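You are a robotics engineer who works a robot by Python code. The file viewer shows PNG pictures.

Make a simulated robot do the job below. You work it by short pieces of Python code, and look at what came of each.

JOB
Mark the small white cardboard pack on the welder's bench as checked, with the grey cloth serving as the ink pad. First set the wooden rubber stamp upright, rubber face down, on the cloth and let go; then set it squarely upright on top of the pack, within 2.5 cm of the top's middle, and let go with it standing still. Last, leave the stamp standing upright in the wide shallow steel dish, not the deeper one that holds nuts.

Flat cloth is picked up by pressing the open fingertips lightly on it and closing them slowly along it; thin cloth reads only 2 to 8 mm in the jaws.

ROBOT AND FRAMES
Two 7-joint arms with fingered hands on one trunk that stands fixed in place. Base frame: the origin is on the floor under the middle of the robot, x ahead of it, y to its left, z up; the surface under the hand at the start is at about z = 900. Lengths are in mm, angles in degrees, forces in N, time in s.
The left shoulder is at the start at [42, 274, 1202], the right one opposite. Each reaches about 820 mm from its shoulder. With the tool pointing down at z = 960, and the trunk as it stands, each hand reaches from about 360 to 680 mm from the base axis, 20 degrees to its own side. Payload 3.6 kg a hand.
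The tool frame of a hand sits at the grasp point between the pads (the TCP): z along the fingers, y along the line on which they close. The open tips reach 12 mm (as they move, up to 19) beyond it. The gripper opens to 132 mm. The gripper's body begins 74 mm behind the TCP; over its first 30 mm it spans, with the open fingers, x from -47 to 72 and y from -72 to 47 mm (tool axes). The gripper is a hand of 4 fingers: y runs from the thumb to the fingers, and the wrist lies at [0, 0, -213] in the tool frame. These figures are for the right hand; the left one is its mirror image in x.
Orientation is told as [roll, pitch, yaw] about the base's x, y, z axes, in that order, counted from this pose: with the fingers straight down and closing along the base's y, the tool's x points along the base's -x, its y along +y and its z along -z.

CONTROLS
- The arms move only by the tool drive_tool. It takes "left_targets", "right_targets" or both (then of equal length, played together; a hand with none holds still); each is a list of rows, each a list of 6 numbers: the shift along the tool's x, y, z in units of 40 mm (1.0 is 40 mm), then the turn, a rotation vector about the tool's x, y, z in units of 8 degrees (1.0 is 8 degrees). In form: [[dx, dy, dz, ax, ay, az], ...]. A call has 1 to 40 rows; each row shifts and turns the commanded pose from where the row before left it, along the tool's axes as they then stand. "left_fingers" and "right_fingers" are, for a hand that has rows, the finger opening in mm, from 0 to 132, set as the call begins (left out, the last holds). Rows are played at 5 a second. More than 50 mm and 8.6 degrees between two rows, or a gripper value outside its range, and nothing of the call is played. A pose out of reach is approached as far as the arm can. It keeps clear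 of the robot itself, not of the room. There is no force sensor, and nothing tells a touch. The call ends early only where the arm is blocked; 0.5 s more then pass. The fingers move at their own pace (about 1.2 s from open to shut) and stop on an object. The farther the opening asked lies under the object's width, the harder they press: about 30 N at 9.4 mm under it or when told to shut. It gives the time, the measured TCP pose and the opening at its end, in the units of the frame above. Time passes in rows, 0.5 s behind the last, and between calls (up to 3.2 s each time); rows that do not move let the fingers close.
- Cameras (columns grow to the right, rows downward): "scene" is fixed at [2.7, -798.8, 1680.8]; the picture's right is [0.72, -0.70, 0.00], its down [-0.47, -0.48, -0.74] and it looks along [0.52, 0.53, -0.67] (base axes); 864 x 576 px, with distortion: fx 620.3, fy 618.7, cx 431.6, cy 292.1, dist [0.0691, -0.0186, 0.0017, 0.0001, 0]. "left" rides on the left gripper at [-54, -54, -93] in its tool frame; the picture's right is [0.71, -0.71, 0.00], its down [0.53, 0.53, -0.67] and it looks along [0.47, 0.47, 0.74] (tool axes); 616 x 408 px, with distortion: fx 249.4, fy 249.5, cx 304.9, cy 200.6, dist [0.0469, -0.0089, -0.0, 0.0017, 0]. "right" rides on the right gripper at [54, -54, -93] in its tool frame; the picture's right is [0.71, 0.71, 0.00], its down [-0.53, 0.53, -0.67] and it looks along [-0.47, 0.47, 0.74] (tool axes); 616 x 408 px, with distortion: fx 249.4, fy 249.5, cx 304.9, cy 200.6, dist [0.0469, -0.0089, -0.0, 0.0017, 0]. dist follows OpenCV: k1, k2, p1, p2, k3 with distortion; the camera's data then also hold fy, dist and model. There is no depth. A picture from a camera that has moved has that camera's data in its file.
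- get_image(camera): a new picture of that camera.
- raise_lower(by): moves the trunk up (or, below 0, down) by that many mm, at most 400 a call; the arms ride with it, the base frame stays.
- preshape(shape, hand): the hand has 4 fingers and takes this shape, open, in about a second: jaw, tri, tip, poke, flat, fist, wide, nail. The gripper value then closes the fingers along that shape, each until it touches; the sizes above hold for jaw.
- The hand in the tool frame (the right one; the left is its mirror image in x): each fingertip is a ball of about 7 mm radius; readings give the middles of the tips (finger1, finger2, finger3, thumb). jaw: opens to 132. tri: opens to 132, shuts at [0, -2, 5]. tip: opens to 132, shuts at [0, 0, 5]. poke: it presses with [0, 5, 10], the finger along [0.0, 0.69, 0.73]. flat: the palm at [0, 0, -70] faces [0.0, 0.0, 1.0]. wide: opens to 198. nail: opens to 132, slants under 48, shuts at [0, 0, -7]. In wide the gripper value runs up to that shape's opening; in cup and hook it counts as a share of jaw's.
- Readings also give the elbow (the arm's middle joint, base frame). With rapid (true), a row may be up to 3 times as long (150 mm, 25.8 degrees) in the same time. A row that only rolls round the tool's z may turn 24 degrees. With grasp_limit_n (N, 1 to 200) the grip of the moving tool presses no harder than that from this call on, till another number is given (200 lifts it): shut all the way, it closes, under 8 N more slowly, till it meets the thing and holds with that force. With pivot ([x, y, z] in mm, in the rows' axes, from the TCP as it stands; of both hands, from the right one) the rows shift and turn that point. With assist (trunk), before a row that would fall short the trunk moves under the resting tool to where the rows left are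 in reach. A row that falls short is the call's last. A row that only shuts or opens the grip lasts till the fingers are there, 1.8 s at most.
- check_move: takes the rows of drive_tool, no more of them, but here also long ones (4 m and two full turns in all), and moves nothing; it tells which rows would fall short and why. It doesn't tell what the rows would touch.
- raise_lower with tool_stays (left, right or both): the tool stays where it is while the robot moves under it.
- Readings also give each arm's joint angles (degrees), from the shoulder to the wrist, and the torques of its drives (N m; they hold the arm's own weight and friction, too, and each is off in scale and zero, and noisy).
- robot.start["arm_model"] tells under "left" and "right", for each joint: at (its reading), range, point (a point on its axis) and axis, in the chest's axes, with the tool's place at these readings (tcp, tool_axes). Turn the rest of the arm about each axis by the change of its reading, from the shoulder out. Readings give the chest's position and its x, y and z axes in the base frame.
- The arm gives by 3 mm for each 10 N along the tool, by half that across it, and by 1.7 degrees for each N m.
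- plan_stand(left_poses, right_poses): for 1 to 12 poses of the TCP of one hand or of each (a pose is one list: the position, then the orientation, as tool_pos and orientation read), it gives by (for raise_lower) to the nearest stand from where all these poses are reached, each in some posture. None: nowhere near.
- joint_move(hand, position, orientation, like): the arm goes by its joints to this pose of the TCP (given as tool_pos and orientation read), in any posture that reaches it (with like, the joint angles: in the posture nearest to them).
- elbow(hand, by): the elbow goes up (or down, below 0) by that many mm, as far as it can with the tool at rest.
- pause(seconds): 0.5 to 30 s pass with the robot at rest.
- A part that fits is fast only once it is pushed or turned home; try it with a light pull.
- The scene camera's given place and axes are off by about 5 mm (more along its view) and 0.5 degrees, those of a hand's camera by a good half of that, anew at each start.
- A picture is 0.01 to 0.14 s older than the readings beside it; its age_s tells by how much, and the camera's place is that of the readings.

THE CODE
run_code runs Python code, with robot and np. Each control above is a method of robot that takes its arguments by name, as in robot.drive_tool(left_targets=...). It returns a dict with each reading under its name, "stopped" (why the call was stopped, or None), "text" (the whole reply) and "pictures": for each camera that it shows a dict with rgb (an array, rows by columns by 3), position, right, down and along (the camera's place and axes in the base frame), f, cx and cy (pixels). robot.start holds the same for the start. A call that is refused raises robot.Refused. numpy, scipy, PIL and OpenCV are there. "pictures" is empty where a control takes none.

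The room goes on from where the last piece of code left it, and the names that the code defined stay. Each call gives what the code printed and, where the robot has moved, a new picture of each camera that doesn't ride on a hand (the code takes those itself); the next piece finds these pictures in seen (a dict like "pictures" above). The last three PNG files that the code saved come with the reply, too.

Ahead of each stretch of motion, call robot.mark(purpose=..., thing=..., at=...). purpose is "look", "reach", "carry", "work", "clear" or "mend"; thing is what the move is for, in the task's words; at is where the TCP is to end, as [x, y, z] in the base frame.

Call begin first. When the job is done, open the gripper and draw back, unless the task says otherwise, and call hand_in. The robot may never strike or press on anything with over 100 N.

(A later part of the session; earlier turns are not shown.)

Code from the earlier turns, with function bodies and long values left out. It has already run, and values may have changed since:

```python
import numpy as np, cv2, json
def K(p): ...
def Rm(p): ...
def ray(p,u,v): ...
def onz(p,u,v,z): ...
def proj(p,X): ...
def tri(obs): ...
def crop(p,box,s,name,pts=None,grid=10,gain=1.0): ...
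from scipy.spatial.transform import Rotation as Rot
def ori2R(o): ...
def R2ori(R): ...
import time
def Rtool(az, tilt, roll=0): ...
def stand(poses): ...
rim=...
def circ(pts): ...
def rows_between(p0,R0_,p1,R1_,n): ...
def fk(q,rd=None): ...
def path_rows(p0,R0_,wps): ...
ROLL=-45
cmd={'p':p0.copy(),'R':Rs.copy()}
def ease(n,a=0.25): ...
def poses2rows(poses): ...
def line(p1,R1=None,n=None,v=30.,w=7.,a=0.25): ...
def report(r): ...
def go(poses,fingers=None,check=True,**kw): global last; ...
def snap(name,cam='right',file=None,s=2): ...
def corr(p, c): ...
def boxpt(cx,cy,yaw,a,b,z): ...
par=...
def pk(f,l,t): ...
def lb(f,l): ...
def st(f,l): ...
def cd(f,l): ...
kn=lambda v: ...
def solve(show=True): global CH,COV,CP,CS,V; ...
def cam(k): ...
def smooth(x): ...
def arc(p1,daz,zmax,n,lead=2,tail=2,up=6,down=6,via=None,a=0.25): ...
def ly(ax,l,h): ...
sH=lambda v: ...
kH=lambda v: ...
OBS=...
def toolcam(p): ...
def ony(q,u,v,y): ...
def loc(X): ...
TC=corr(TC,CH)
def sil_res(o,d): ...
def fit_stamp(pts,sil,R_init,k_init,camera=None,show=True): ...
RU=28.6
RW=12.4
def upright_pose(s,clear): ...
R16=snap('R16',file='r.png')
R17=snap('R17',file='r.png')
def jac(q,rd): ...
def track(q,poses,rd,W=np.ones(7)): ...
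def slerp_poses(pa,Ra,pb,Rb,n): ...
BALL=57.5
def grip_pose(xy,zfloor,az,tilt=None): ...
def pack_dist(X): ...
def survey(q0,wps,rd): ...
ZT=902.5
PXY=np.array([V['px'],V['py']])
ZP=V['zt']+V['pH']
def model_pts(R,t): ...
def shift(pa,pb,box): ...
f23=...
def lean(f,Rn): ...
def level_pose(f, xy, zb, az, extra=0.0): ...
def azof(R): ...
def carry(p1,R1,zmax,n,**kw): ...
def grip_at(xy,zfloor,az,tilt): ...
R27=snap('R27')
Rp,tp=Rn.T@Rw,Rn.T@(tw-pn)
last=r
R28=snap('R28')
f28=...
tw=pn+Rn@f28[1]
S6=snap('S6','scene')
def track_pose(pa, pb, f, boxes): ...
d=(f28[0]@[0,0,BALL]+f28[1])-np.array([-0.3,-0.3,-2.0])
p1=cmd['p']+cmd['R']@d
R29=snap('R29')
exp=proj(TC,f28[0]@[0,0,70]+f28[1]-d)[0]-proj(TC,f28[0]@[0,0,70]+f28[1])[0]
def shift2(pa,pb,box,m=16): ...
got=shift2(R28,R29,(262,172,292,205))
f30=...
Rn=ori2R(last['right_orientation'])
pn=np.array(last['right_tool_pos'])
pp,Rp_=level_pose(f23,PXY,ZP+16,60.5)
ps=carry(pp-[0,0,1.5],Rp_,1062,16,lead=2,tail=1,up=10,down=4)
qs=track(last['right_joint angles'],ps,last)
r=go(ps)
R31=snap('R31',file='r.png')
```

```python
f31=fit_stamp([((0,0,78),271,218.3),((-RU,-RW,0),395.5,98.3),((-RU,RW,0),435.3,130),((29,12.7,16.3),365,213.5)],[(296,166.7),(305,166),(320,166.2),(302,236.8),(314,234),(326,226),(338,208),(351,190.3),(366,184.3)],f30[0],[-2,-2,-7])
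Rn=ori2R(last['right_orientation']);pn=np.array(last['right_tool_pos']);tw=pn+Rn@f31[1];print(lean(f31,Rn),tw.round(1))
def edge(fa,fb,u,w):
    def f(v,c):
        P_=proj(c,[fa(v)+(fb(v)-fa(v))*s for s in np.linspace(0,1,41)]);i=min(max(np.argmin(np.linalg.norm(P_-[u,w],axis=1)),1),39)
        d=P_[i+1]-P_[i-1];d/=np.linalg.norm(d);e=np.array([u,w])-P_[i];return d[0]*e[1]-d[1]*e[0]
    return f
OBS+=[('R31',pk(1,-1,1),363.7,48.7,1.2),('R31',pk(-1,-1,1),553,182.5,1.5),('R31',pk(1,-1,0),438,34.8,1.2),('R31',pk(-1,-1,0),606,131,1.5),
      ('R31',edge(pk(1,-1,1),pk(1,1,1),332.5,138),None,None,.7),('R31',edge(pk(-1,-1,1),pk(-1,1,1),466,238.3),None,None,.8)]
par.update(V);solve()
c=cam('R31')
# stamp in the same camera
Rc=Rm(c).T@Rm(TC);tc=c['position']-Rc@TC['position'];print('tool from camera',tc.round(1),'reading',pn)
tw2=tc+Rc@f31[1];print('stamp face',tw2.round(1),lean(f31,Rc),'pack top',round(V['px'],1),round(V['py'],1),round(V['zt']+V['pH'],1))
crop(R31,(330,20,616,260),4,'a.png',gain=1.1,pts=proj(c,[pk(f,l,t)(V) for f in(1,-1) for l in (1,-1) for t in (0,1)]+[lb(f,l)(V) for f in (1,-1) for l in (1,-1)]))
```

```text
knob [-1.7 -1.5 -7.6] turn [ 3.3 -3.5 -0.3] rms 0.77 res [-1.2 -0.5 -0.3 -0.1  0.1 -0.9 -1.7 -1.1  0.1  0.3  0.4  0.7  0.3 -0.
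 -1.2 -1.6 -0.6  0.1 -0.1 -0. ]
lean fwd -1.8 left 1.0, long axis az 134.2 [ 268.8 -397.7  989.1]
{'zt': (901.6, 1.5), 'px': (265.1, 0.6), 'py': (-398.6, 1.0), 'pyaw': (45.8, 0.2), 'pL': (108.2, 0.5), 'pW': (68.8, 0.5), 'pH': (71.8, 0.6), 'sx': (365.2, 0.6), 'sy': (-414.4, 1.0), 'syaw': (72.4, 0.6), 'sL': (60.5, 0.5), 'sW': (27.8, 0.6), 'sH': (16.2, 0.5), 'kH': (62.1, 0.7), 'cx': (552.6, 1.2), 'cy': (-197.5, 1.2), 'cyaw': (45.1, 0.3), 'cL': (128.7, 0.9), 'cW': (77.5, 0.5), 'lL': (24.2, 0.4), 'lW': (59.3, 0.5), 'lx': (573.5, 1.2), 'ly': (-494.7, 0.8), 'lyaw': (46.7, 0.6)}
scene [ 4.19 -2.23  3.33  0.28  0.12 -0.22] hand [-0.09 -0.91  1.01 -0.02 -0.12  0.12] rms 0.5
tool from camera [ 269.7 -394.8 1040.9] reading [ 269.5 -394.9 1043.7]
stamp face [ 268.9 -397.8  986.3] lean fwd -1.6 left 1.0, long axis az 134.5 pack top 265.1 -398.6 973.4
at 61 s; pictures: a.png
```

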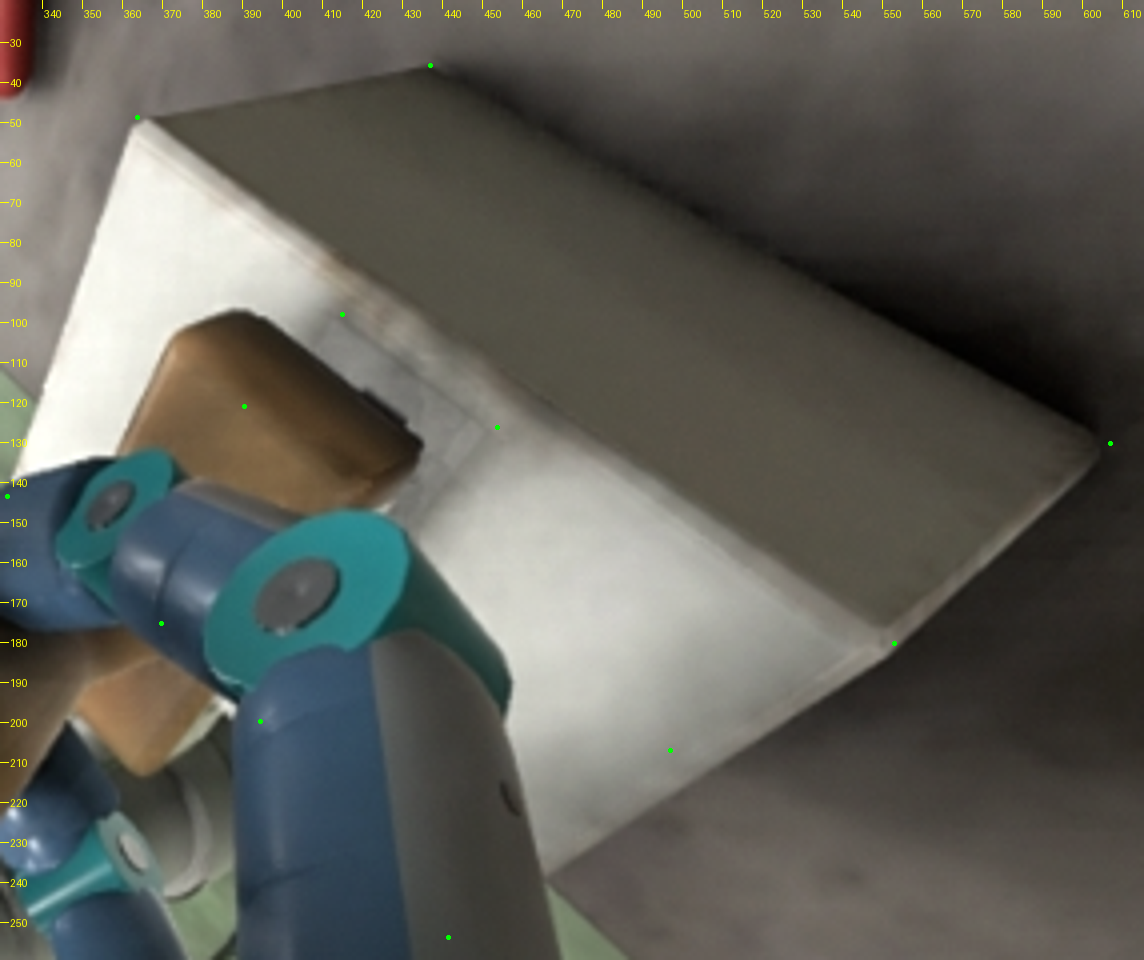

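```python
PXY=np.array([V['px'],V['py']]);ZP=V['zt']+V['pH']
_,R1_=level_pose(f31,PXY,ZP,azof(cmd['R'])+1.3)
face_cmd=cmd['p']+cmd['R']@f31[1]
face_new=face_cmd+np.r_[PXY-tw2[:2],-12.3]
r=go(line(face_new-R1_@f31[1],R1_,n=4))
R32=snap('R32');crop(R32,(230,20,560,260),4,'a.png',gain=1.1)
print('knob',shift(R31,R32,(275,190,305,230)),'corner',shift(R31,R32,(368,95,398,120)))
crop(R32,(350,60,480,170),9,'b.png',gain=1.5,grid=5)
```

```text
rows 4 max step 3.7 0.6
t 62.7 stopped None tcp [264.1, -395.9, 1029.3] err [-1.2 -0.6  0.1] rot err [-0.13 -0.24 -0.06] open 27.7
 q [48.1, 134.5, -83.1, 131.7, -3.4, 42.9, -66.0] tau [0.33, 7.46, 3.73, -1.24, 0.09, -0.01, -0.07] elbow [-44.5, -535.1, 1341.4] chest [4.1, -0.1, 1171.5]
 tips [[20.8, 0.1, 4.3], [-0.3, 19.0, 5.4], [-16.9, 0.2, 5.3], [-0.2, -19.7, 5.3]]
knob (-0.8, 1.0, 1.0) corner (-1.0, -0.8, 0.98)
at 63 s; pictures: scene, a.png, b.png
```

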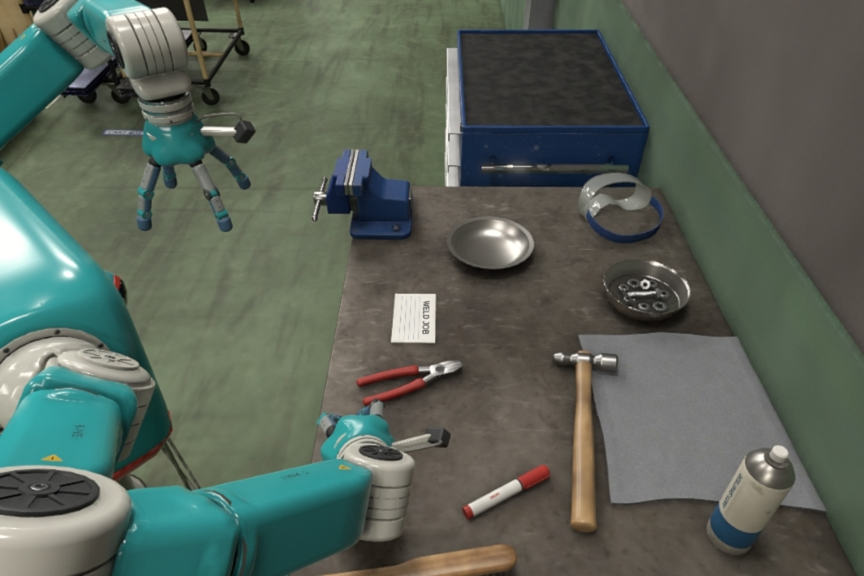

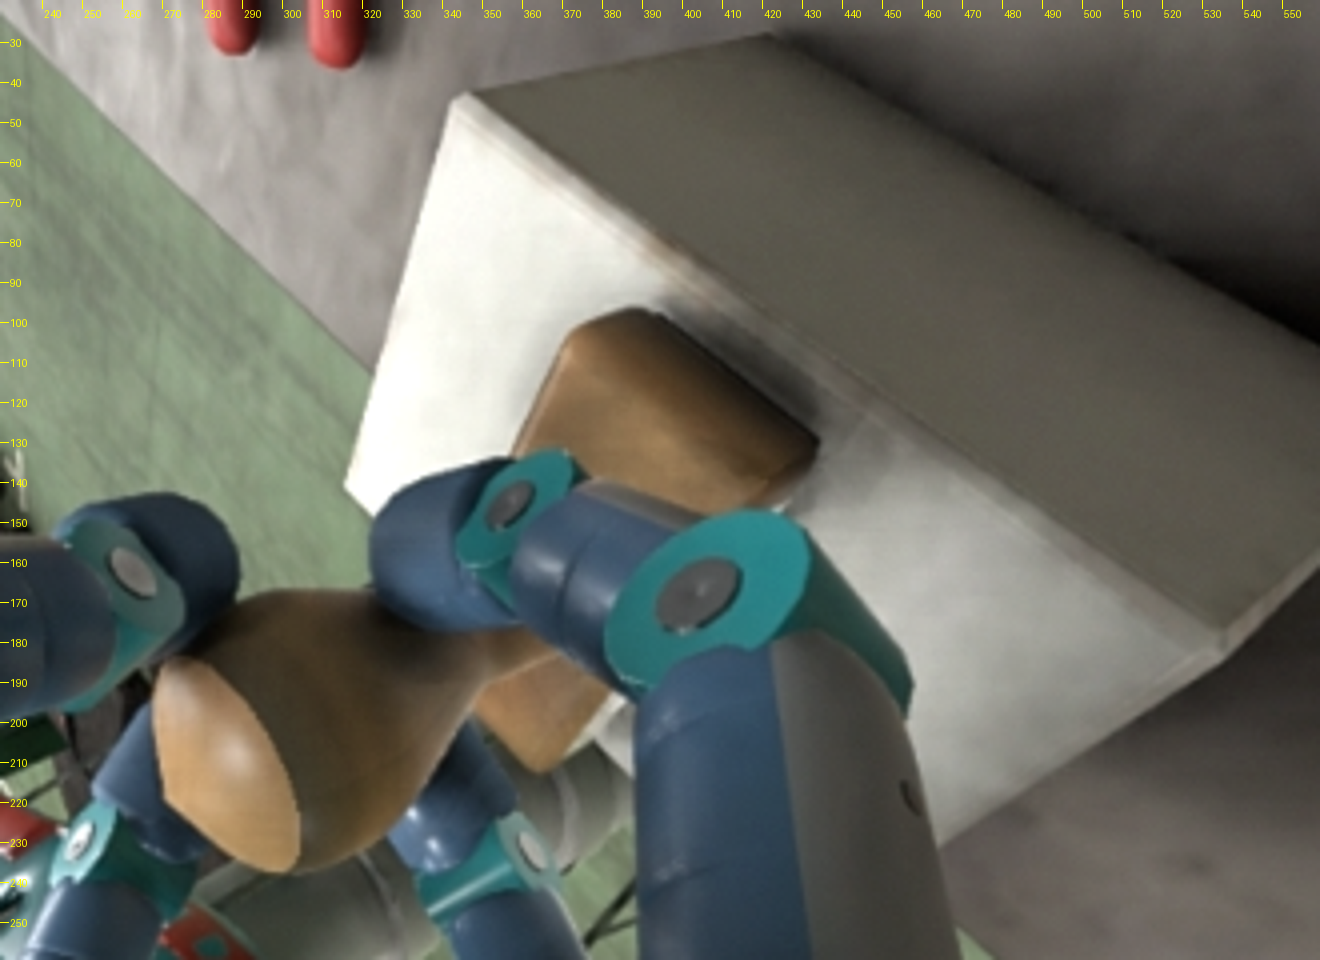

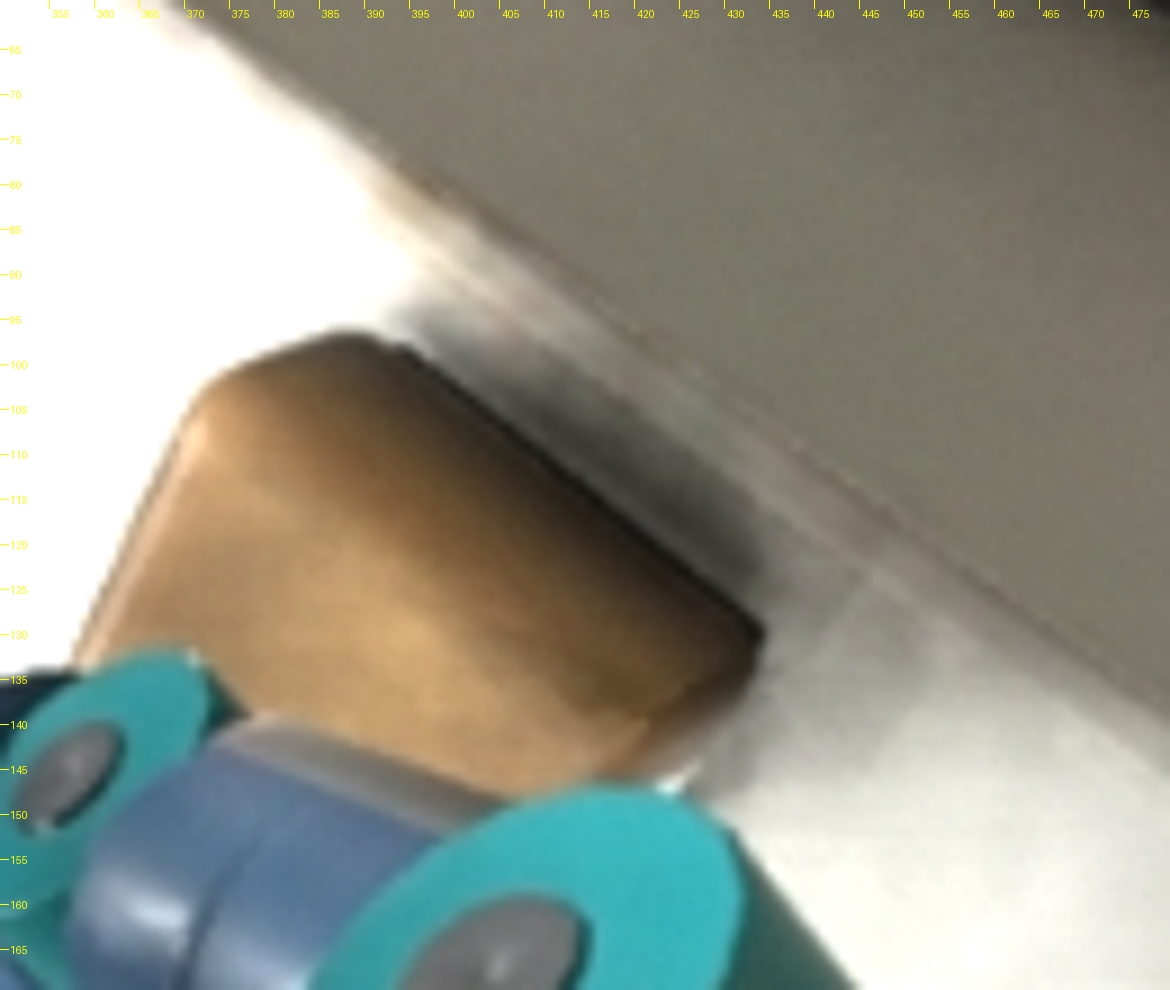

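```python
f32=fit_stamp([((0,0,78),270.3,219),((-RU,-RW,0),394.7,97.7),((-RU,RW,0),434.7,129.5),((29,12.7,16.3),364.5,212.7)],[(296,167.2),(305,166.5),(320,166.5),(301,237.5),(314,234.3),(326,226),(338,208),(351,190),(366,184)],f31[0],[-2,-2,-7])
OBS+=[('R32',pk(1,-1,1),343.7,41.5,1.2),('R32',pk(1,1,1),315,141,1.),('R32',pk(-1,-1,1),537.5,182.5,1.5),('R32',pk(1,-1,0),422,27,1.2),
      ('R32',edge(pk(-1,-1,1),pk(-1,1,1),465,230.3),None,None,.8),('R32',edge(pk(1,1,1),pk(-1,1,1),383,209.5),None,None,.8)]
par.update(V);solve()
def world(k,f):
    c=cam(k);Rc=Rm(c).T@Rm(TC);tc=c['position']-Rc@TC['position'];return tc+Rc@f[1],Rc
tw2,Rc=world('R32',f32);print('stamp face',tw2.round(1),lean(f32,Rc),'pack top',round(V['px'],1),round(V['py'],1),round(V['zt']+V['pH'],1))
crop(R16,(0,0,140,110),8,'a.png',gain=1.2,grid=5)
crop(R17,(230,0,310,70),12,'b.png',gain=1.2,grid=5)
```

```text
knob [-2.  -1.6 -7.9] turn [ 0.5  0.1 -0.2] rms 0.71 res [-1.  -0.2 -0.2 -0.1  0.1 -0.8 -1.6 -0.8  0.1  0.1  0.4  1.   0.2  0.
 -0.8 -1.7 -0.5  0.   0.  -0. ]
{'zt': (901.5, 1.5), 'px': (265.0, 0.6), 'py': (-398.6, 1.0), 'pyaw': (45.8, 0.2), 'pL': (108.4, 0.4), 'pW': (68.8, 0.4), 'pH': (71.8, 0.5), 'sx': (365.2, 0.6), 'sy': (-414.3, 1.0), 'syaw': (72.4, 0.6), 'sL': (60.5, 0.5), 'sW': (27.7, 0.6), 'sH': (16.2, 0.5), 'kH': (62.0, 0.7), 'cx': (552.8, 1.1), 'cy': (-197.4, 1.2), 'cyaw': (45.1, 0.3), 'cL': (128.8, 0.9), 'cW': (77.5, 0.5), 'lL': (24.2, 0.4), 'lW': (59.3, 0.5), 'lx': (573.5, 1.1), 'ly': (-494.8, 0.8), 'lyaw': (46.7, 0.6)}
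scene [ 4.33 -2.07  2.94  0.29  0.12 -0.2 ] hand [-0.03 -1.31  1.13 -0.07 -0.12  0.12] rms 0.5
stamp face [ 264.7 -398.8  974.7] lean fwd -0.3 left 0.6, long axis az 135.1 pack top 265.0 -398.6 973.3
at 63 s; pictures: a.png, b.png
```

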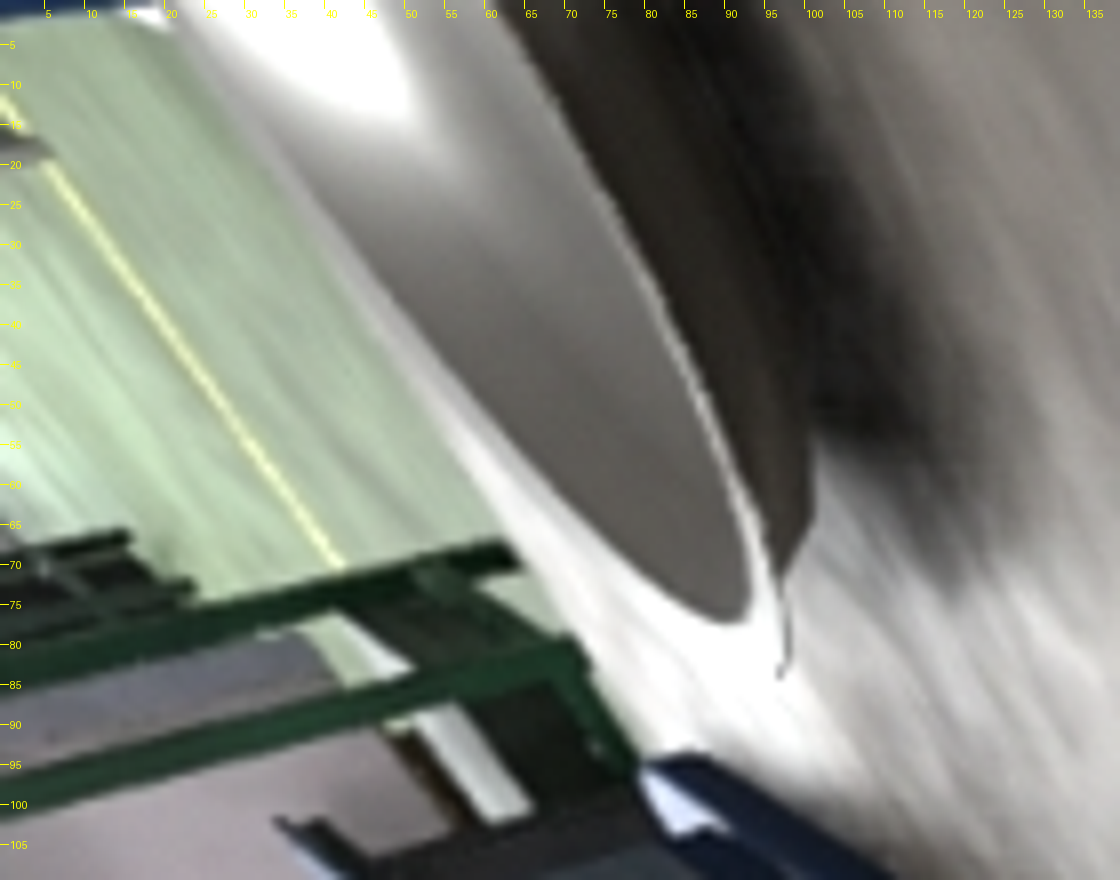

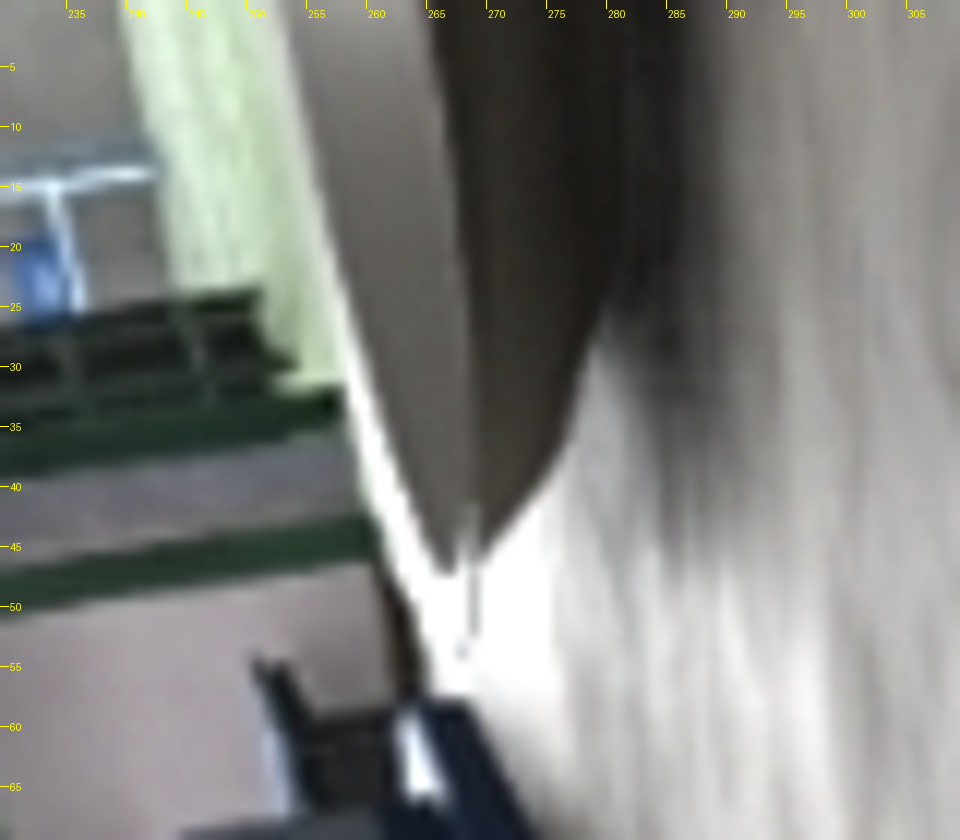

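```python
def circle_obs(rk,u,w,dz=0):
    def f(v,c):
        th=np.linspace(0,2*np.pi,241);P_=proj(c,np.c_[v['dx']+v[rk]*np.cos(th),v['dy']+v[rk]*np.sin(th),np.full(len(th),v['zt']+v['dH']+dz)])
        i=np.argmin(np.linalg.norm(P_[:-1]-[u,w],axis=1));best=None
        for j in ((i-1)%240,i):
            d=P_[j+1]-P_[j];e=np.array([u,w])-P_[j];t=np.clip(e@d/(d@d),0,1);dist=np.linalg.norm(e-t*d)
            if best is None or dist<abs(best): best=dist*np.sign(d[0]*e[1]-d[1]*e[0])
        return best
    return f
par.update(V);par.update({'dx':796.,'dy':-160.,'dH':24.,'dRo':88.,'dRi':80.})
for u,w in rim: OBS.append(('S0',circle_obs('dRo',u,w),None,None,.6))
for u,w in [(450.3,241),(528.7,244),(488,218.7),(521,229.5),(460,226)]: OBS.append(('S0',circle_obs('dRi',u,w),None,None,.6))
for u,w in [(37,22),(50,39),(65,57),(78,71),(88,77),(92.5,75),(93,68),(88.5,53)]: OBS.append(('R16',circle_obs('dRi',u,w),None,None,1.))
for u,w in [(98,78),(97.3,84),(96,70),(86,44),(70,12)]: OBS.append(('R16',circle_obs('dRo',u,w),None,None,1.))
for u,w in [(266.7,47.5),(262,38),(258,22)]: OBS.append(('R17',circle_obs('dRi',u,w),None,None,1.))
for u,w in [(268.5,53),(268.5,35),(266.7,12)]: OBS.append(('R17',circle_obs('dRo',u,w),None,None,1.))
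for u,w in [(253.7,277),(250,268.5),(243,262.7),(235,259.2),(204,256),(194,259),(233,289),(242,287),(250,283)]: OBS.append(('R0',circle_obs('dRo',u,w),None,None,.6))
OBS+=[('R16',cd(1,-1),167.5,122.5,1.2),('R17',cd(1,-1),301,98,1.2)]
t0=time.time();solve();print(time.time()-t0)
DXY=np.array([V['dx'],V['dy']])
for tilt in (54,56,58,60):
    out=[]
    for dx in (0,6,12):
        g=grip_at(PXY,ZP,61,tilt+8);u_=grip_at(PXY,ZP+25,61,tilt+8);o=grip_at(DXY+[dx+2,0],ZT+55,8,tilt);d=grip_at(DXY+[dx+2,0],ZT,8,tilt)
        out.append(robot.check_move(right_targets=path_rows(cmd['p'],cmd['R'],[(*g,2),(*u_,1),(*o,16),(*d,3)]))['text'].split('\n')[0][:150])
    print(tilt,out)
```

```text
{'zt': (902.0, 1.3), 'px': (265.3, 0.5), 'py': (-398.7, 0.9), 'pyaw': (45.8, 0.2), 'pL': (108.3, 0.4), 'pW': (68.7, 0.4), 'pH': (71.6, 0.5), 'sx': (365.5, 0.6), 'sy': (-414.4, 0.9), 'syaw': (72.4, 0.6), 'sL': (60.5, 0.5), 'sW': (27.7, 0.6), 'sH': (16.0, 0.5), 'kH': (61.8, 0.7), 'cx': (552.7, 0.9), 'cy': (-197.4, 1.1), 'cyaw': (45.1, 0.3), 'cL': (128.6, 0.8), 'cW': (77.3, 0.5), 'lL': (24.2, 0.4), 'lW': (59.2, 0.5), 'lx': (573.8, 1.0), 'ly': (-494.9, 0.7), 'lyaw': (46.7, 0.6), 'dx': (793.3, 1.8), 'dy': (-164.5, 1.8), 'dH': (27.5, 1.1), 'dRo': (87.1, 0.5), 'dRi': (78.4, 0.7)}
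scene [ 5.16 -2.79  2.91  0.26  0.09 -0.16] hand [-0.3  -1.65  0.91 -0.15 -0.08  0.12] rms 0.55
29.84125804901123
54 ['every row is in reach', 'every row is in reach', 'right hand would fall short: row 22 (row 22: the arm is stretched; short by 19.0 mm and 0.0 degrees; the last pose is in reach with the trunk moved by']
56 ['every row is in reach', 'every row is in reach', 'right hand would fall short: row 22 (row 22: the arm is stretched; short by 7.0 mm and 0.0 degrees; the last pose is in reach with the trunk moved by ']
58 ['every row is in reach', 'every row is in reach', 'every row is in reach']
60 ['every row is in reach', 'every row is in reach', 'every row is in reach']
at 63 s; pictures: scene
```

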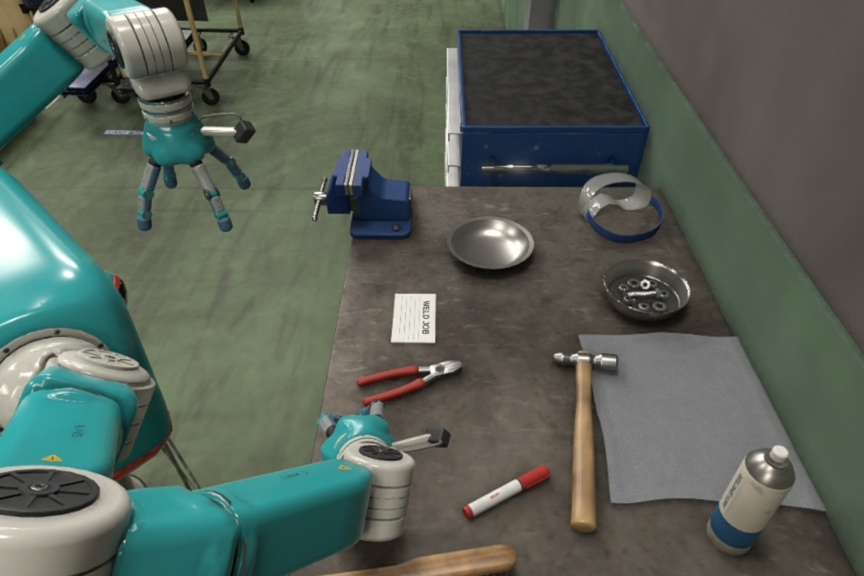

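```python
ball=cmd['p']+cmd['R']@(f32[0]@[0,0,BALL]+f32[1]);AZ=azof(cmd['R'])
Rg=Rtool(AZ,66,ROLL);pg=ball-Rg@np.array([-0.3,-0.3,-2.0]);print(pg,AZ)
Rst=cmd['R']@f32[0];tst=cmd['p']+cmd['R']@f32[1]
robot.mark(purpose='clear',thing='wooden rubber stamp standing on the white cardboard pack',at=[float(x) for x in pg.round()])
r=go([(cmd['p'].copy(),cmd['R'].copy())]+line(pg,Rg,n=5),fingers=60)
R33=snap('R33')
r=robot.pause(seconds=1.0);last=r;report(r)
R34=snap('R34',file='r.png');print('moved',shift(R33,R34,(262,172,300,225)))
Rp,tp=Rg.T@Rst,Rg.T@(tst-pg)
crop(R34,(230,70,510,260),5,'a.png',gain=1.2,pts=proj(TC,model_pts(Rp,tp)))
```

```text
[ 263.71343958 -397.74453707 1031.41263289] 61.79999999999998
rows 6 max step 0.9 3.5
t 65.4 stopped None tcp [263.3, -397.4, 1031.8] err [-0.4  0.3  0.4] rot err [-0.13  0.1  -0.14] open 60.2
 q [55.3, 130.6, -98.4, 126.7, 10.3, 51.5, -83.8] tau [0.69, 6.3, 4.0, -0.88, 0.39, 0.38, -0.06] elbow [-37.0, -550.0, 1321.2] chest [4.2, -0.3, 1171.4]
 tips [[36.7, 0.2, 5.7], [1.0, 37.0, 4.5], [-35.9, 0.1, 4.9], [0.5, -36.3, 4.3]]
t 66.4 stopped None tcp [263.2, -397.4, 1031.9] err [-0.5  0.3  0.5] rot err [-0.18  0.15 -0.17] open 60.2
 q [55.3, 130.6, -98.4, 126.8, 10.3, 51.5, -83.7] tau [1.13, 6.85, 4.03, -0.81, 0.36, 0.34, -0.1] elbow [-37.0, -550.0, 1321.2] chest [4.2, -0.4, 1171.4]
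 tips [[36.7, 0.2, 5.7], [1.0, 37.0, 4.5], [-35.9, 0.1, 4.9], [0.5, -36.3, 4.3]]
moved (-0.2, 0.0, 1.0)
at 66 s; pictures: scene, r.png, a.png
```

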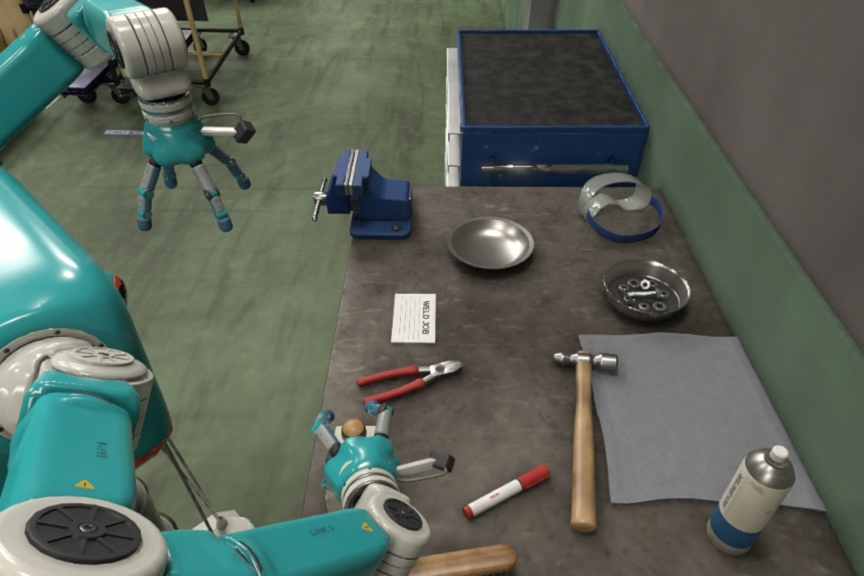

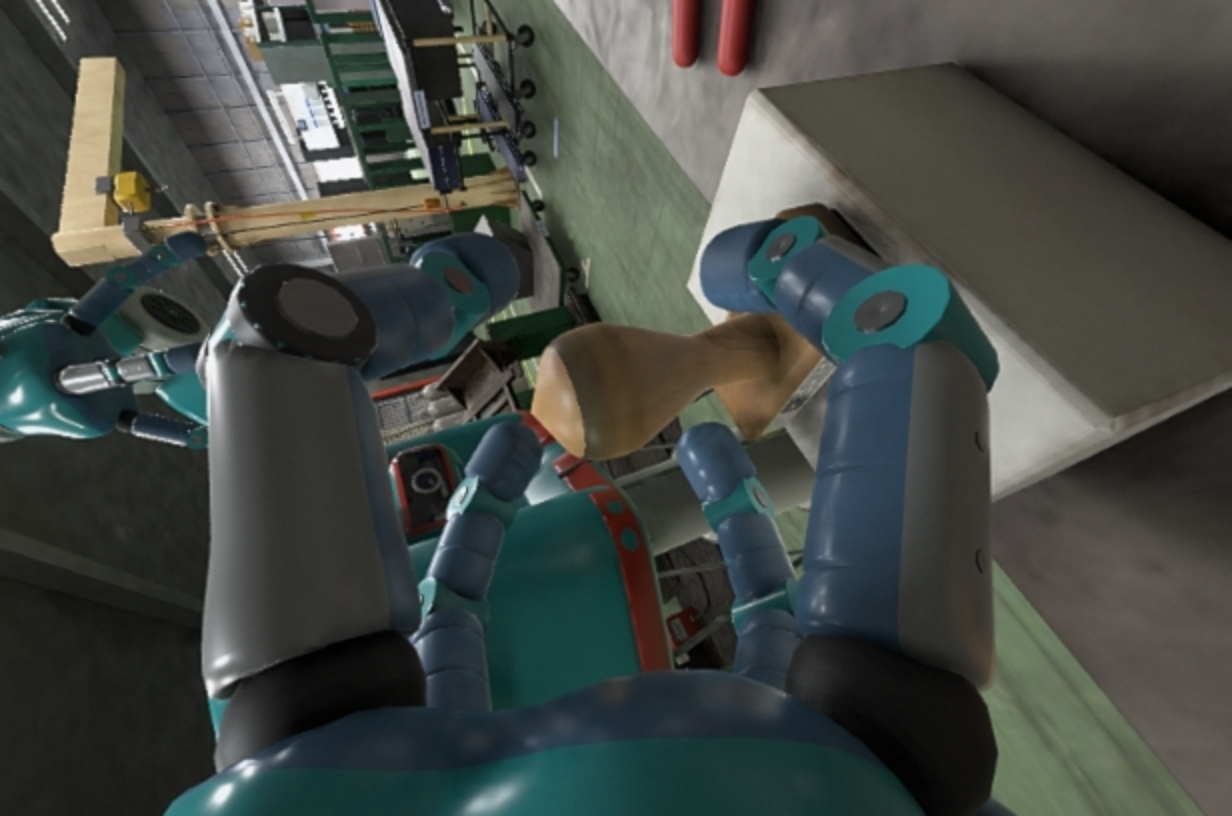

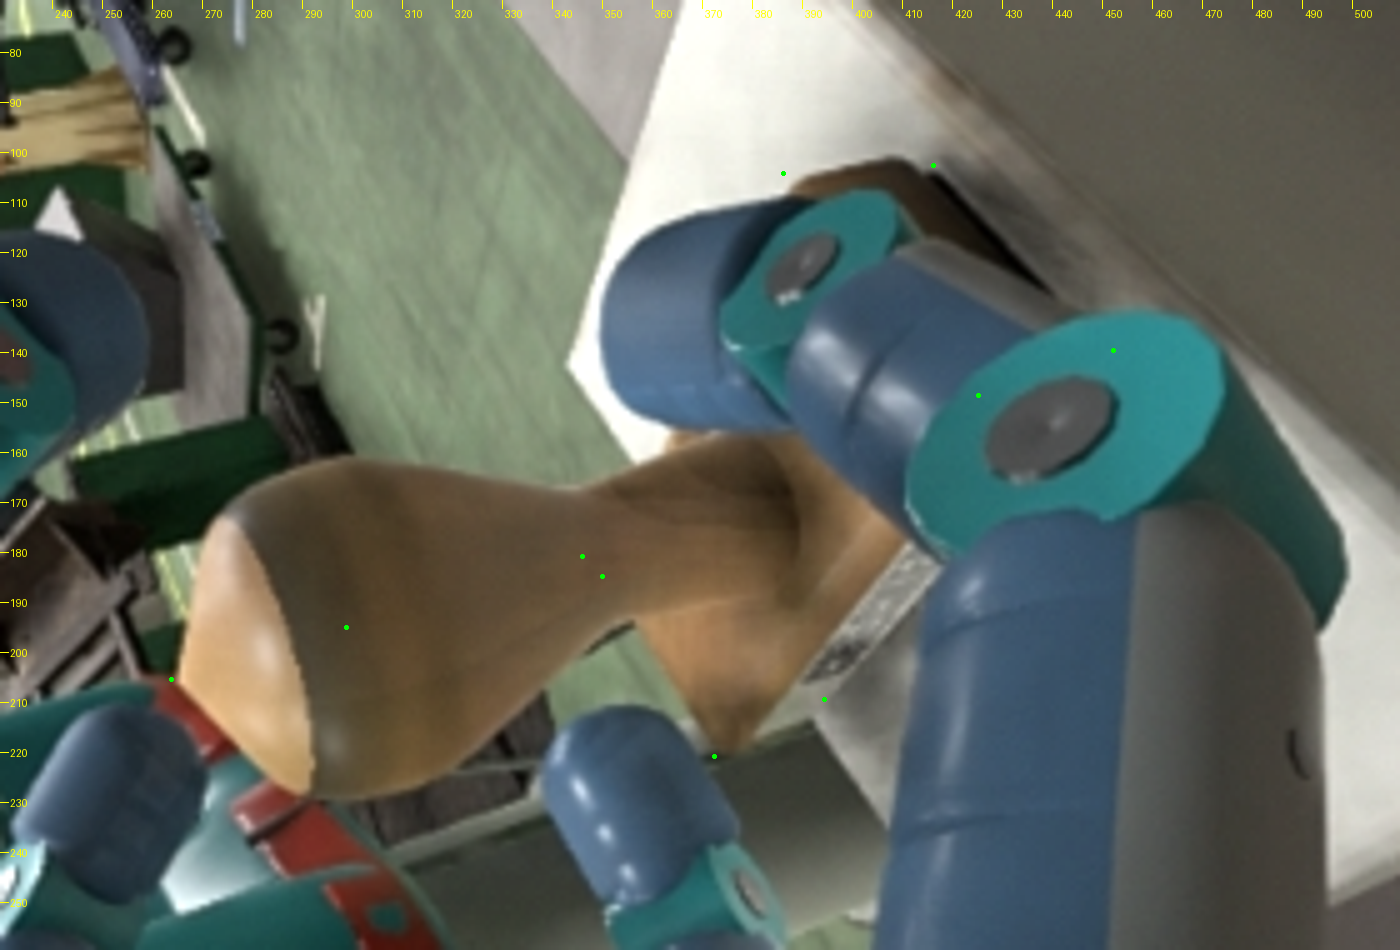

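```python
f34=fit_stamp([((0,0,78),265,206),((-RU,-RW,0),417,104),((29,12.7,16.3),374,221)],[(280,166.7),(290,162.5),(301,161.2),(320,163.7),(343,167.5),(358,162.3),(296,229.7),(308,228),(320,223.3),(335,210),(353,193.3),(370,189.7)],Rp,[-2,-2,-3])
c=corr(R34,CH);Rc=Rm(c).T@Rm(TC);tc=c['position']-Rc@TC['position']
print(lean(f34,Rc),(tc+Rc@f34[1]).round(1),'ball in tool',(f34[0]@[0,0,BALL]+f34[1]).round(1))
print('pack corners predicted',proj(c,[pk(1,-1,1)(V),pk(1,1,1)(V),pk(1,-1,0)(V)]).round(1))
b=f34[0]@[0,0,BALL]+f34[1]
if b[2]<-1.0 and np.abs(b[:2]).max()<1.6:
    robot.mark(purpose='reach',thing='wooden rubber stamp',at=[float(x) for x in cmd['p'].round()])
    r=go([(cmd['p'],cmd['R'])],fingers=0,grasp_limit_n=4,check=False)
    R35=snap('R35');crop(R35,(230,70,510,260),5,'b.png',gain=1.2)
```

```text
knob [-1.9 -2.2 -3.9] turn [-1.3 -1.4 -0.2] rms 0.82 res [-0.  -0.5 -0.5 -0.6 -0.3 -0.8  0.2  0.3 -0.  -0.2 -0.8 -0.   0.  -0.3
  0.8 -0.2 -2.5 -2.2 -0.  -0.  -0. ]
lean fwd -0.1 left -0.3, long axis az 136.7 [ 264.6 -399.2  974.8] ball in tool [ 0.3  0.  -2.5]
pack corners predicted [[375.3  43. ]
 [343.3 142.2]
 [476.3  29.7]]
rows 1 max step 0.0 0.0
t 68.3 stopped None tcp [263.2, -397.5, 1031.9] err [-0.5  0.2  0.5] rot err [-0.18  0.15 -0.17] open 28.3
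 q [55.3, 130.6, -98.4, 126.8, 10.3, 51.4, -83.7] tau [1.0, 6.87, 4.13, -0.58, 0.39, 0.36, -0.08] elbow [-37.0, -550.0, 1321.2] chest [4.2, -0.4, 1171.4]
 tips [[20.7, -0.3, 5.3], [-0.1, 21.4, 5.3], [-20.2, 0.9, 5.2], [-0.2, -18.1, 5.2]]
at 68 s; pictures: scene, b.png
```

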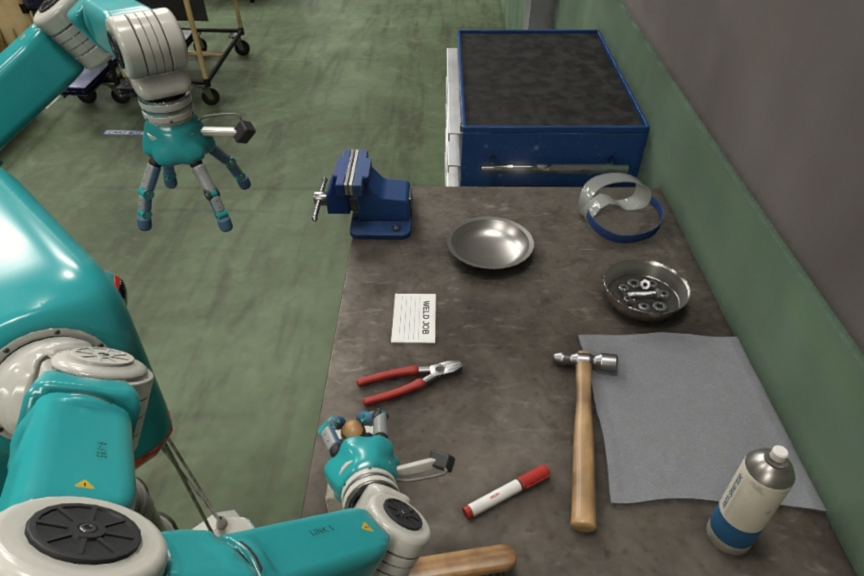

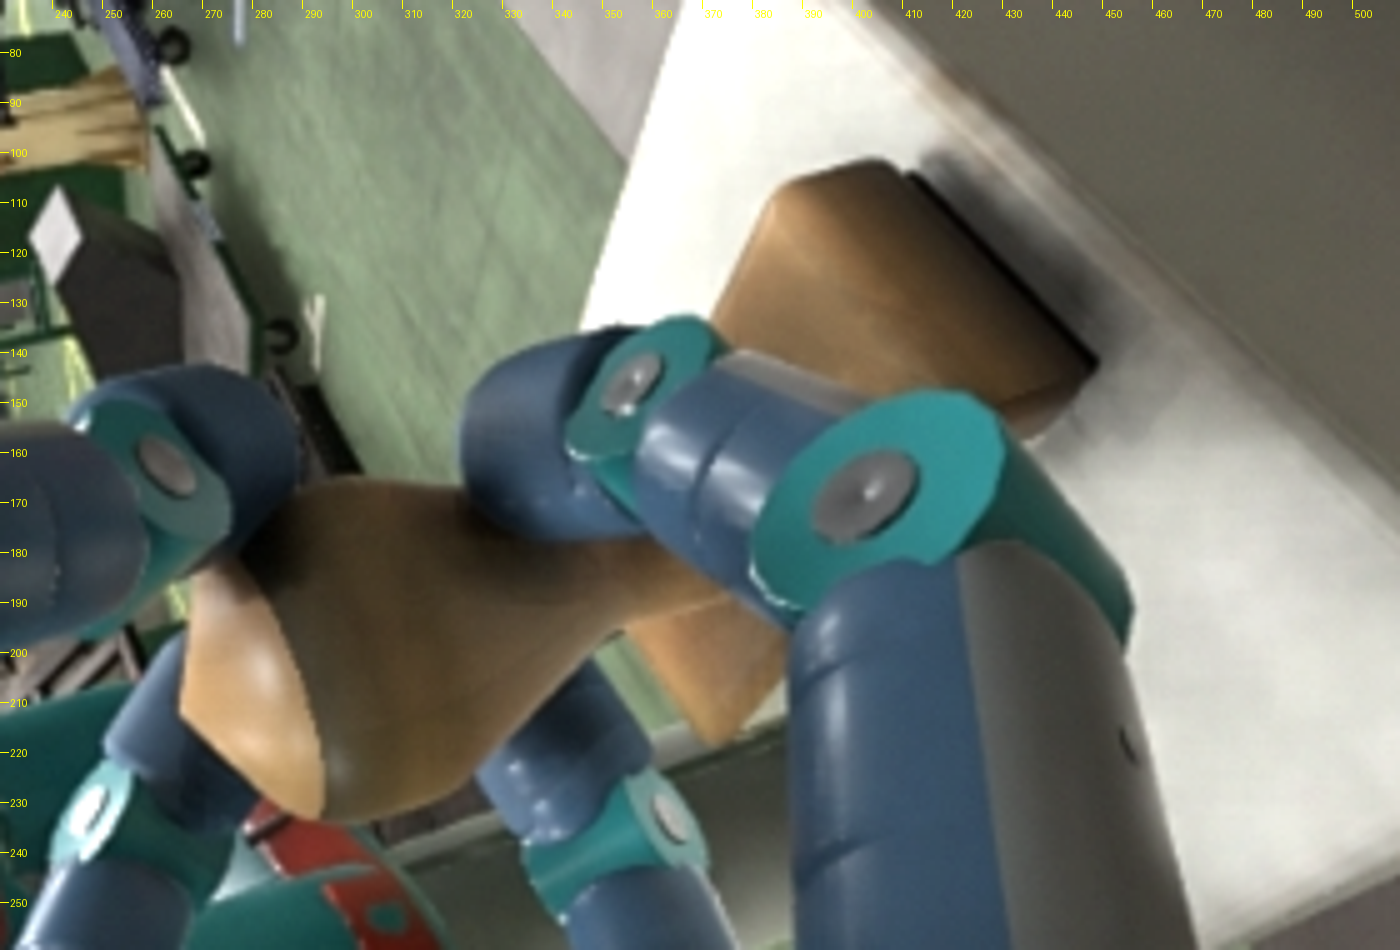

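```python
f35=fit_stamp([((0,0,78),265,211.7),((-RU,-RW,0),413,103.7),((-RU,RW,0),449.5,142),((29,12.7,16.3),373,219)],[(292,165.8),(301,164.6),(320,166.7),(297,234.3),(309,232.3),(322,226),(336,211),(354,193.8),(370,189)],f34[0],[-2,-2,-6])
Rn=ori2R(last['right_orientation']);print(lean(f35,Rn),(f35[0]@[0,0,BALL]+f35[1]).round(1))
pd,Rd=level_pose(f35,DXY,ZT+4+22,8,extra=4.0);print(pd,np.degrees(np.arccos(-Rd[2,2])))
ps=carry(pd-[0,0,1.5],Rd,1052,19,lead=2,tail=1,up=4,down=8)
qs=track(last['right_joint angles'],ps,last)
for (p,R),q in list(zip(ps,qs)): print(p.round(),q.round(),fk(q,last)[2][3].round())
print(robot.check_move(right_targets=poses2rows(ps+[(pd-[0,0,26],Rd)]))['text'])
```

```text
knob [-2.7 -1.8 -5.8] turn [ 4.9 -0.5  0.9] rms 1.2 res [ 0.  -0.1 -0.2 -0.2  0.5 -1.4 -3.4 -1.3  0.1  0.6 -0.1  0.4  0.1  1.1
 -0.4 -2.2 -2.5  0.2 -0.   0. ]
lean fwd -3.9 left 0.3, long axis az 133.4 [-0.5  0.3 -4.2]
[ 800.74970907 -164.05190008  983.56331136] 57.91950301851689
[ 264. -398. 1035.] [ 55. 130. -98. 127.  10.  52. -83.] [ -38. -550. 1319.]
[ 264. -398. 1042.] [ 55. 131. -97. 127.  10.  52. -82.] [ -42. -547. 1322.]
[ 269. -395. 1049.] [ 56. 132. -95. 127.  10.  51. -80.] [ -44. -546. 1324.]
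[ 286. -388. 1052.] [ 56. 131. -93. 128.  11.  47. -77.] [ -38. -549. 1321.]
[ 311. -377. 1052.] [ 57. 128. -90. 129.  12.  41. -74.] [ -26. -556. 1314.]
[ 343. -363. 1052.] [ 58. 124. -87. 130.  13.  32. -70.] [  -7. -564. 1305.]
[ 377. -348. 1052.] [ 58. 118. -83. 130.  12.  23. -64.] [  18. -572. 1293.]
[ 412. -333. 1052.] [ 57. 112. -77. 129.   5.  15. -53.] [  46. -578. 1279.]
[ 446. -318. 1052.] [ 62. 106. -78. 128. -23.   8. -22.] [  77. -580. 1263.]
[ 481. -303. 1052.] [  98.   98. -115.  125.  -63.    0.   22.] [ 120. -568. 1280.]
[ 515. -288. 1052.] [ 121.   85. -142.  120.  -59.  -12.   28.] [ 174. -528. 1329.]
[ 549. -273. 1052.] [ 123.   74. -145.  116.  -49.  -17.   28.] [ 212. -491. 1348.]
[ 584. -258. 1052.] [ 123.   65. -146.  110.  -41.  -19.   29.] [ 244. -455. 1358.]
[ 618. -243. 1052.] [ 122.   57. -146.  104.  -34.  -20.   31.] [ 269. -418. 1361.]
[ 653. -228. 1049.] [ 121.   49. -147.   96.  -27.  -19.   33.] [ 291. -382. 1356.]
[ 687. -213. 1041.] [ 119.   41. -147.   87.  -21.  -17.   35.] [ 312. -345. 1343.]
[ 722. -198. 1030.] [ 116.   33. -149.   76.  -15.  -13.   38.] [ 329. -308. 1321.]
[ 753. -185. 1017.] [ 112.   25. -152.   64.   -9.   -9.   40.] [ 342. -274. 1291.]
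[ 779. -174. 1004.] [ 108.   18. -156.   51.   -4.   -3.   42.] [ 350. -248. 1255.]
[ 795. -167.  993.] [ 103.   13. -161.   39.   -1.    3.   45.] [ 353. -233. 1219.]
[ 801. -164.  985.] [ 100.   11. -163.   32.   -0.    6.   47.] [ 353. -228. 1199.]
[ 801. -164.  982.] [  99.   11. -163.   32.   -0.    6.   47.] [ 354. -228. 1196.]
every row is in reach
right fingertips at the last pose, as now bent (base frame): [[800.0, -180.0, 943.0], [796.0, -150.0, 944.0], [811.0, -149.0, 968.0], [814.0, -177.0, 967.0]]
at 68 s; pictures: scene
```

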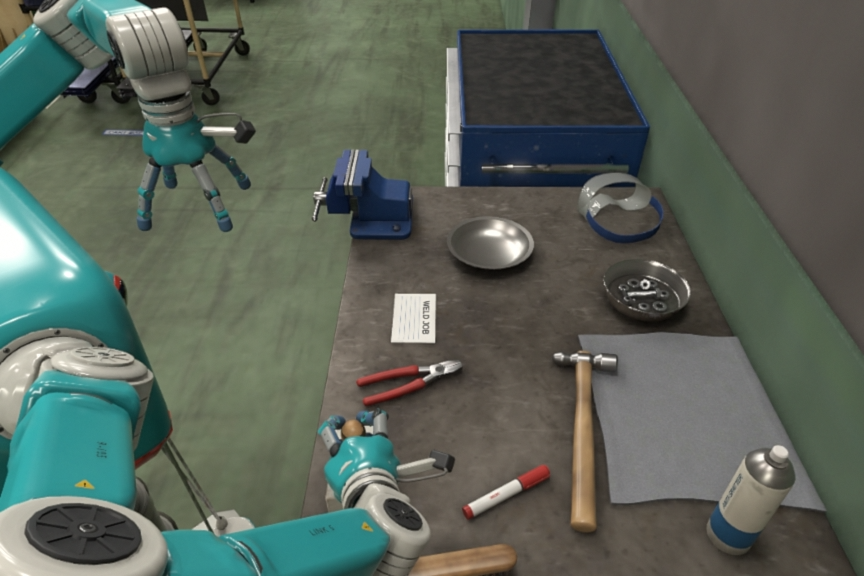

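```python
def carry2(p1,R1,zmax,n,g,lead=2,tail=1,up=4,down=8):
    daz=(azof(R1)-azof(cmd['R'])+180)%360-180;base=carry(p1,R1,zmax,n,lead=lead,tail=tail,up=up,down=down)
    s=np.r_[np.zeros(lead),ease(n),np.ones(tail)]
    return [(p,Rot.from_euler('z',daz*(g(si)-si),degrees=True).as_matrix()@R) for (p,R),si in zip(base,s)]
for k in (1.6,2.2,3.0):
    ps=carry2(pd-[0,0,1.5],Rd,1052,19,lambda s:s**k)
    qs=np.array(track(last['right_joint angles'],ps,last))
    A=np.array(poses2rows(ps))
    print(k,'q6',qs[:,5].round(),'\n q4',qs[:,3].round(),'\n max dq',np.abs(np.diff(qs,axis=0)).max(0).round(),'end',qs[-1].round(),'max turn',(np.linalg.norm(A[:,3:],axis=1).max()*8).round(1))
    print(' elbow',[tuple(int(x) for x in fk(q,last)[2][3]) for q in qs[::4]])
```

```text
1.6 q6 [ 52.  52.  52.  49.  44.  38.  32.  25.  20.  15.  10.   4.  -1.  -6.
  -9. -10. -10.  -7.  -2.   3.   6.   6.] 
 q4 [127. 127. 127. 127. 127. 126. 125. 123. 121. 118. 115. 111. 106. 100.
  93.  85.  75.  63.  51.  39.  32.  32.] 
 max dq [13. 10. 14. 13. 14.  7. 16.] end [  99.   10. -165.   32.    9.    6.   40.] max turn 4.9
 elbow [(-38, -550, 1319), (-17, -559, 1311), (86, -580, 1257), (224, -511, 1294), (328, -343, 1306), (353, -226, 1198)]
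2.2 q6 [52. 52. 52. 49. 45. 40. 35. 30. 26. 22. 18. 14. 10.  5.  0. -4. -6. -5.
 -2.  3.  6.  6.] 
 q4 [127. 127. 127. 127. 126. 125. 123. 121. 118. 114. 111. 106. 102.  97.
  90.  83.  74.  63.  50.  39.  32.  32.] 
 max dq [ 8. 11. 10. 12.  9.  5. 11.] end [  99.   10. -165.   32.    7.    6.   42.] max turn 6.0
 elbow [(-38, -550, 1319), (-15, -559, 1310), (93, -580, 1253), (219, -527, 1259), (327, -364, 1293), (353, -226, 1198)]
3.0 q6 [52. 52. 52. 49. 45. 41. 36. 33. 30. 27. 25. 22. 19. 15. 10.  5. -0. -3.
 -1.  3.  6.  6.] 
 q4 [127. 127. 127. 127. 126. 125. 122. 119. 115. 111. 107. 102.  97.  92.
  86.  80.  72.  62.  50.  39.  32.  32.] 
 max dq [ 6. 12. 12. 12. 10.  5.  9.] end [  99.   11. -164.   32.    3.    6.   44.] max turn 7.4
 elbow [(-38, -550, 1319), (-15, -560, 1310), (98, -580, 1251), (220, -531, 1239), (325, -386, 1274), (353, -227, 1198)]
at 68 s; pictures: none, as the robot has not moved
```

```python
ps=carry2(pd-[0,0,1.5],Rd,1052,19,lambda s:s**2.4)
c=robot.check_move(right_targets=poses2rows(ps+[(pd-[0,0,14],Rd),(pd-[0,0,28],Rd)]));print(c['text'])
assert c['text'].startswith('every')
robot.mark(purpose='carry',thing='wooden rubber stamp into the wide shallow steel dish',at=[float(pd[0].round()),float(pd[1].round()),float((pd[2]-22).round())])
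r=go(ps)
R36=snap('R36',file='r.png');crop(R36,(230,70,510,260),5,'a.png',gain=1.1)
```

```text
every row is in reach
right fingertips at the last pose, as now bent (base frame): [[800.0, -180.0, 941.0], [796.0, -151.0, 941.0], [811.0, -149.0, 966.0], [814.0, -177.0, 965.0]]
rows 22 max step 39.1 6.4
t 74.2 stopped None tcp [800.3, -163.7, 984.3] err [-0.4  0.4  2.2] rot err [-0.04 -0.37 -0.17] open 28.4
 q [83.1, 23.8, -83.0, 36.2, -123.5, 27.6, 91.9] tau [19.16, 5.45, 3.72, -0.54, -0.37, -0.52, -0.05] elbow [355.2, -294.5, 1150.8] chest [5.3, 1.2, 1169.7]
 tips [[20.7, -0.3, 5.3], [-0.1, 21.4, 5.3], [-17.9, 0.8, 3.6], [-0.7, -17.6, 3.7]]
at 74 s; pictures: scene, r.png, a.png
```

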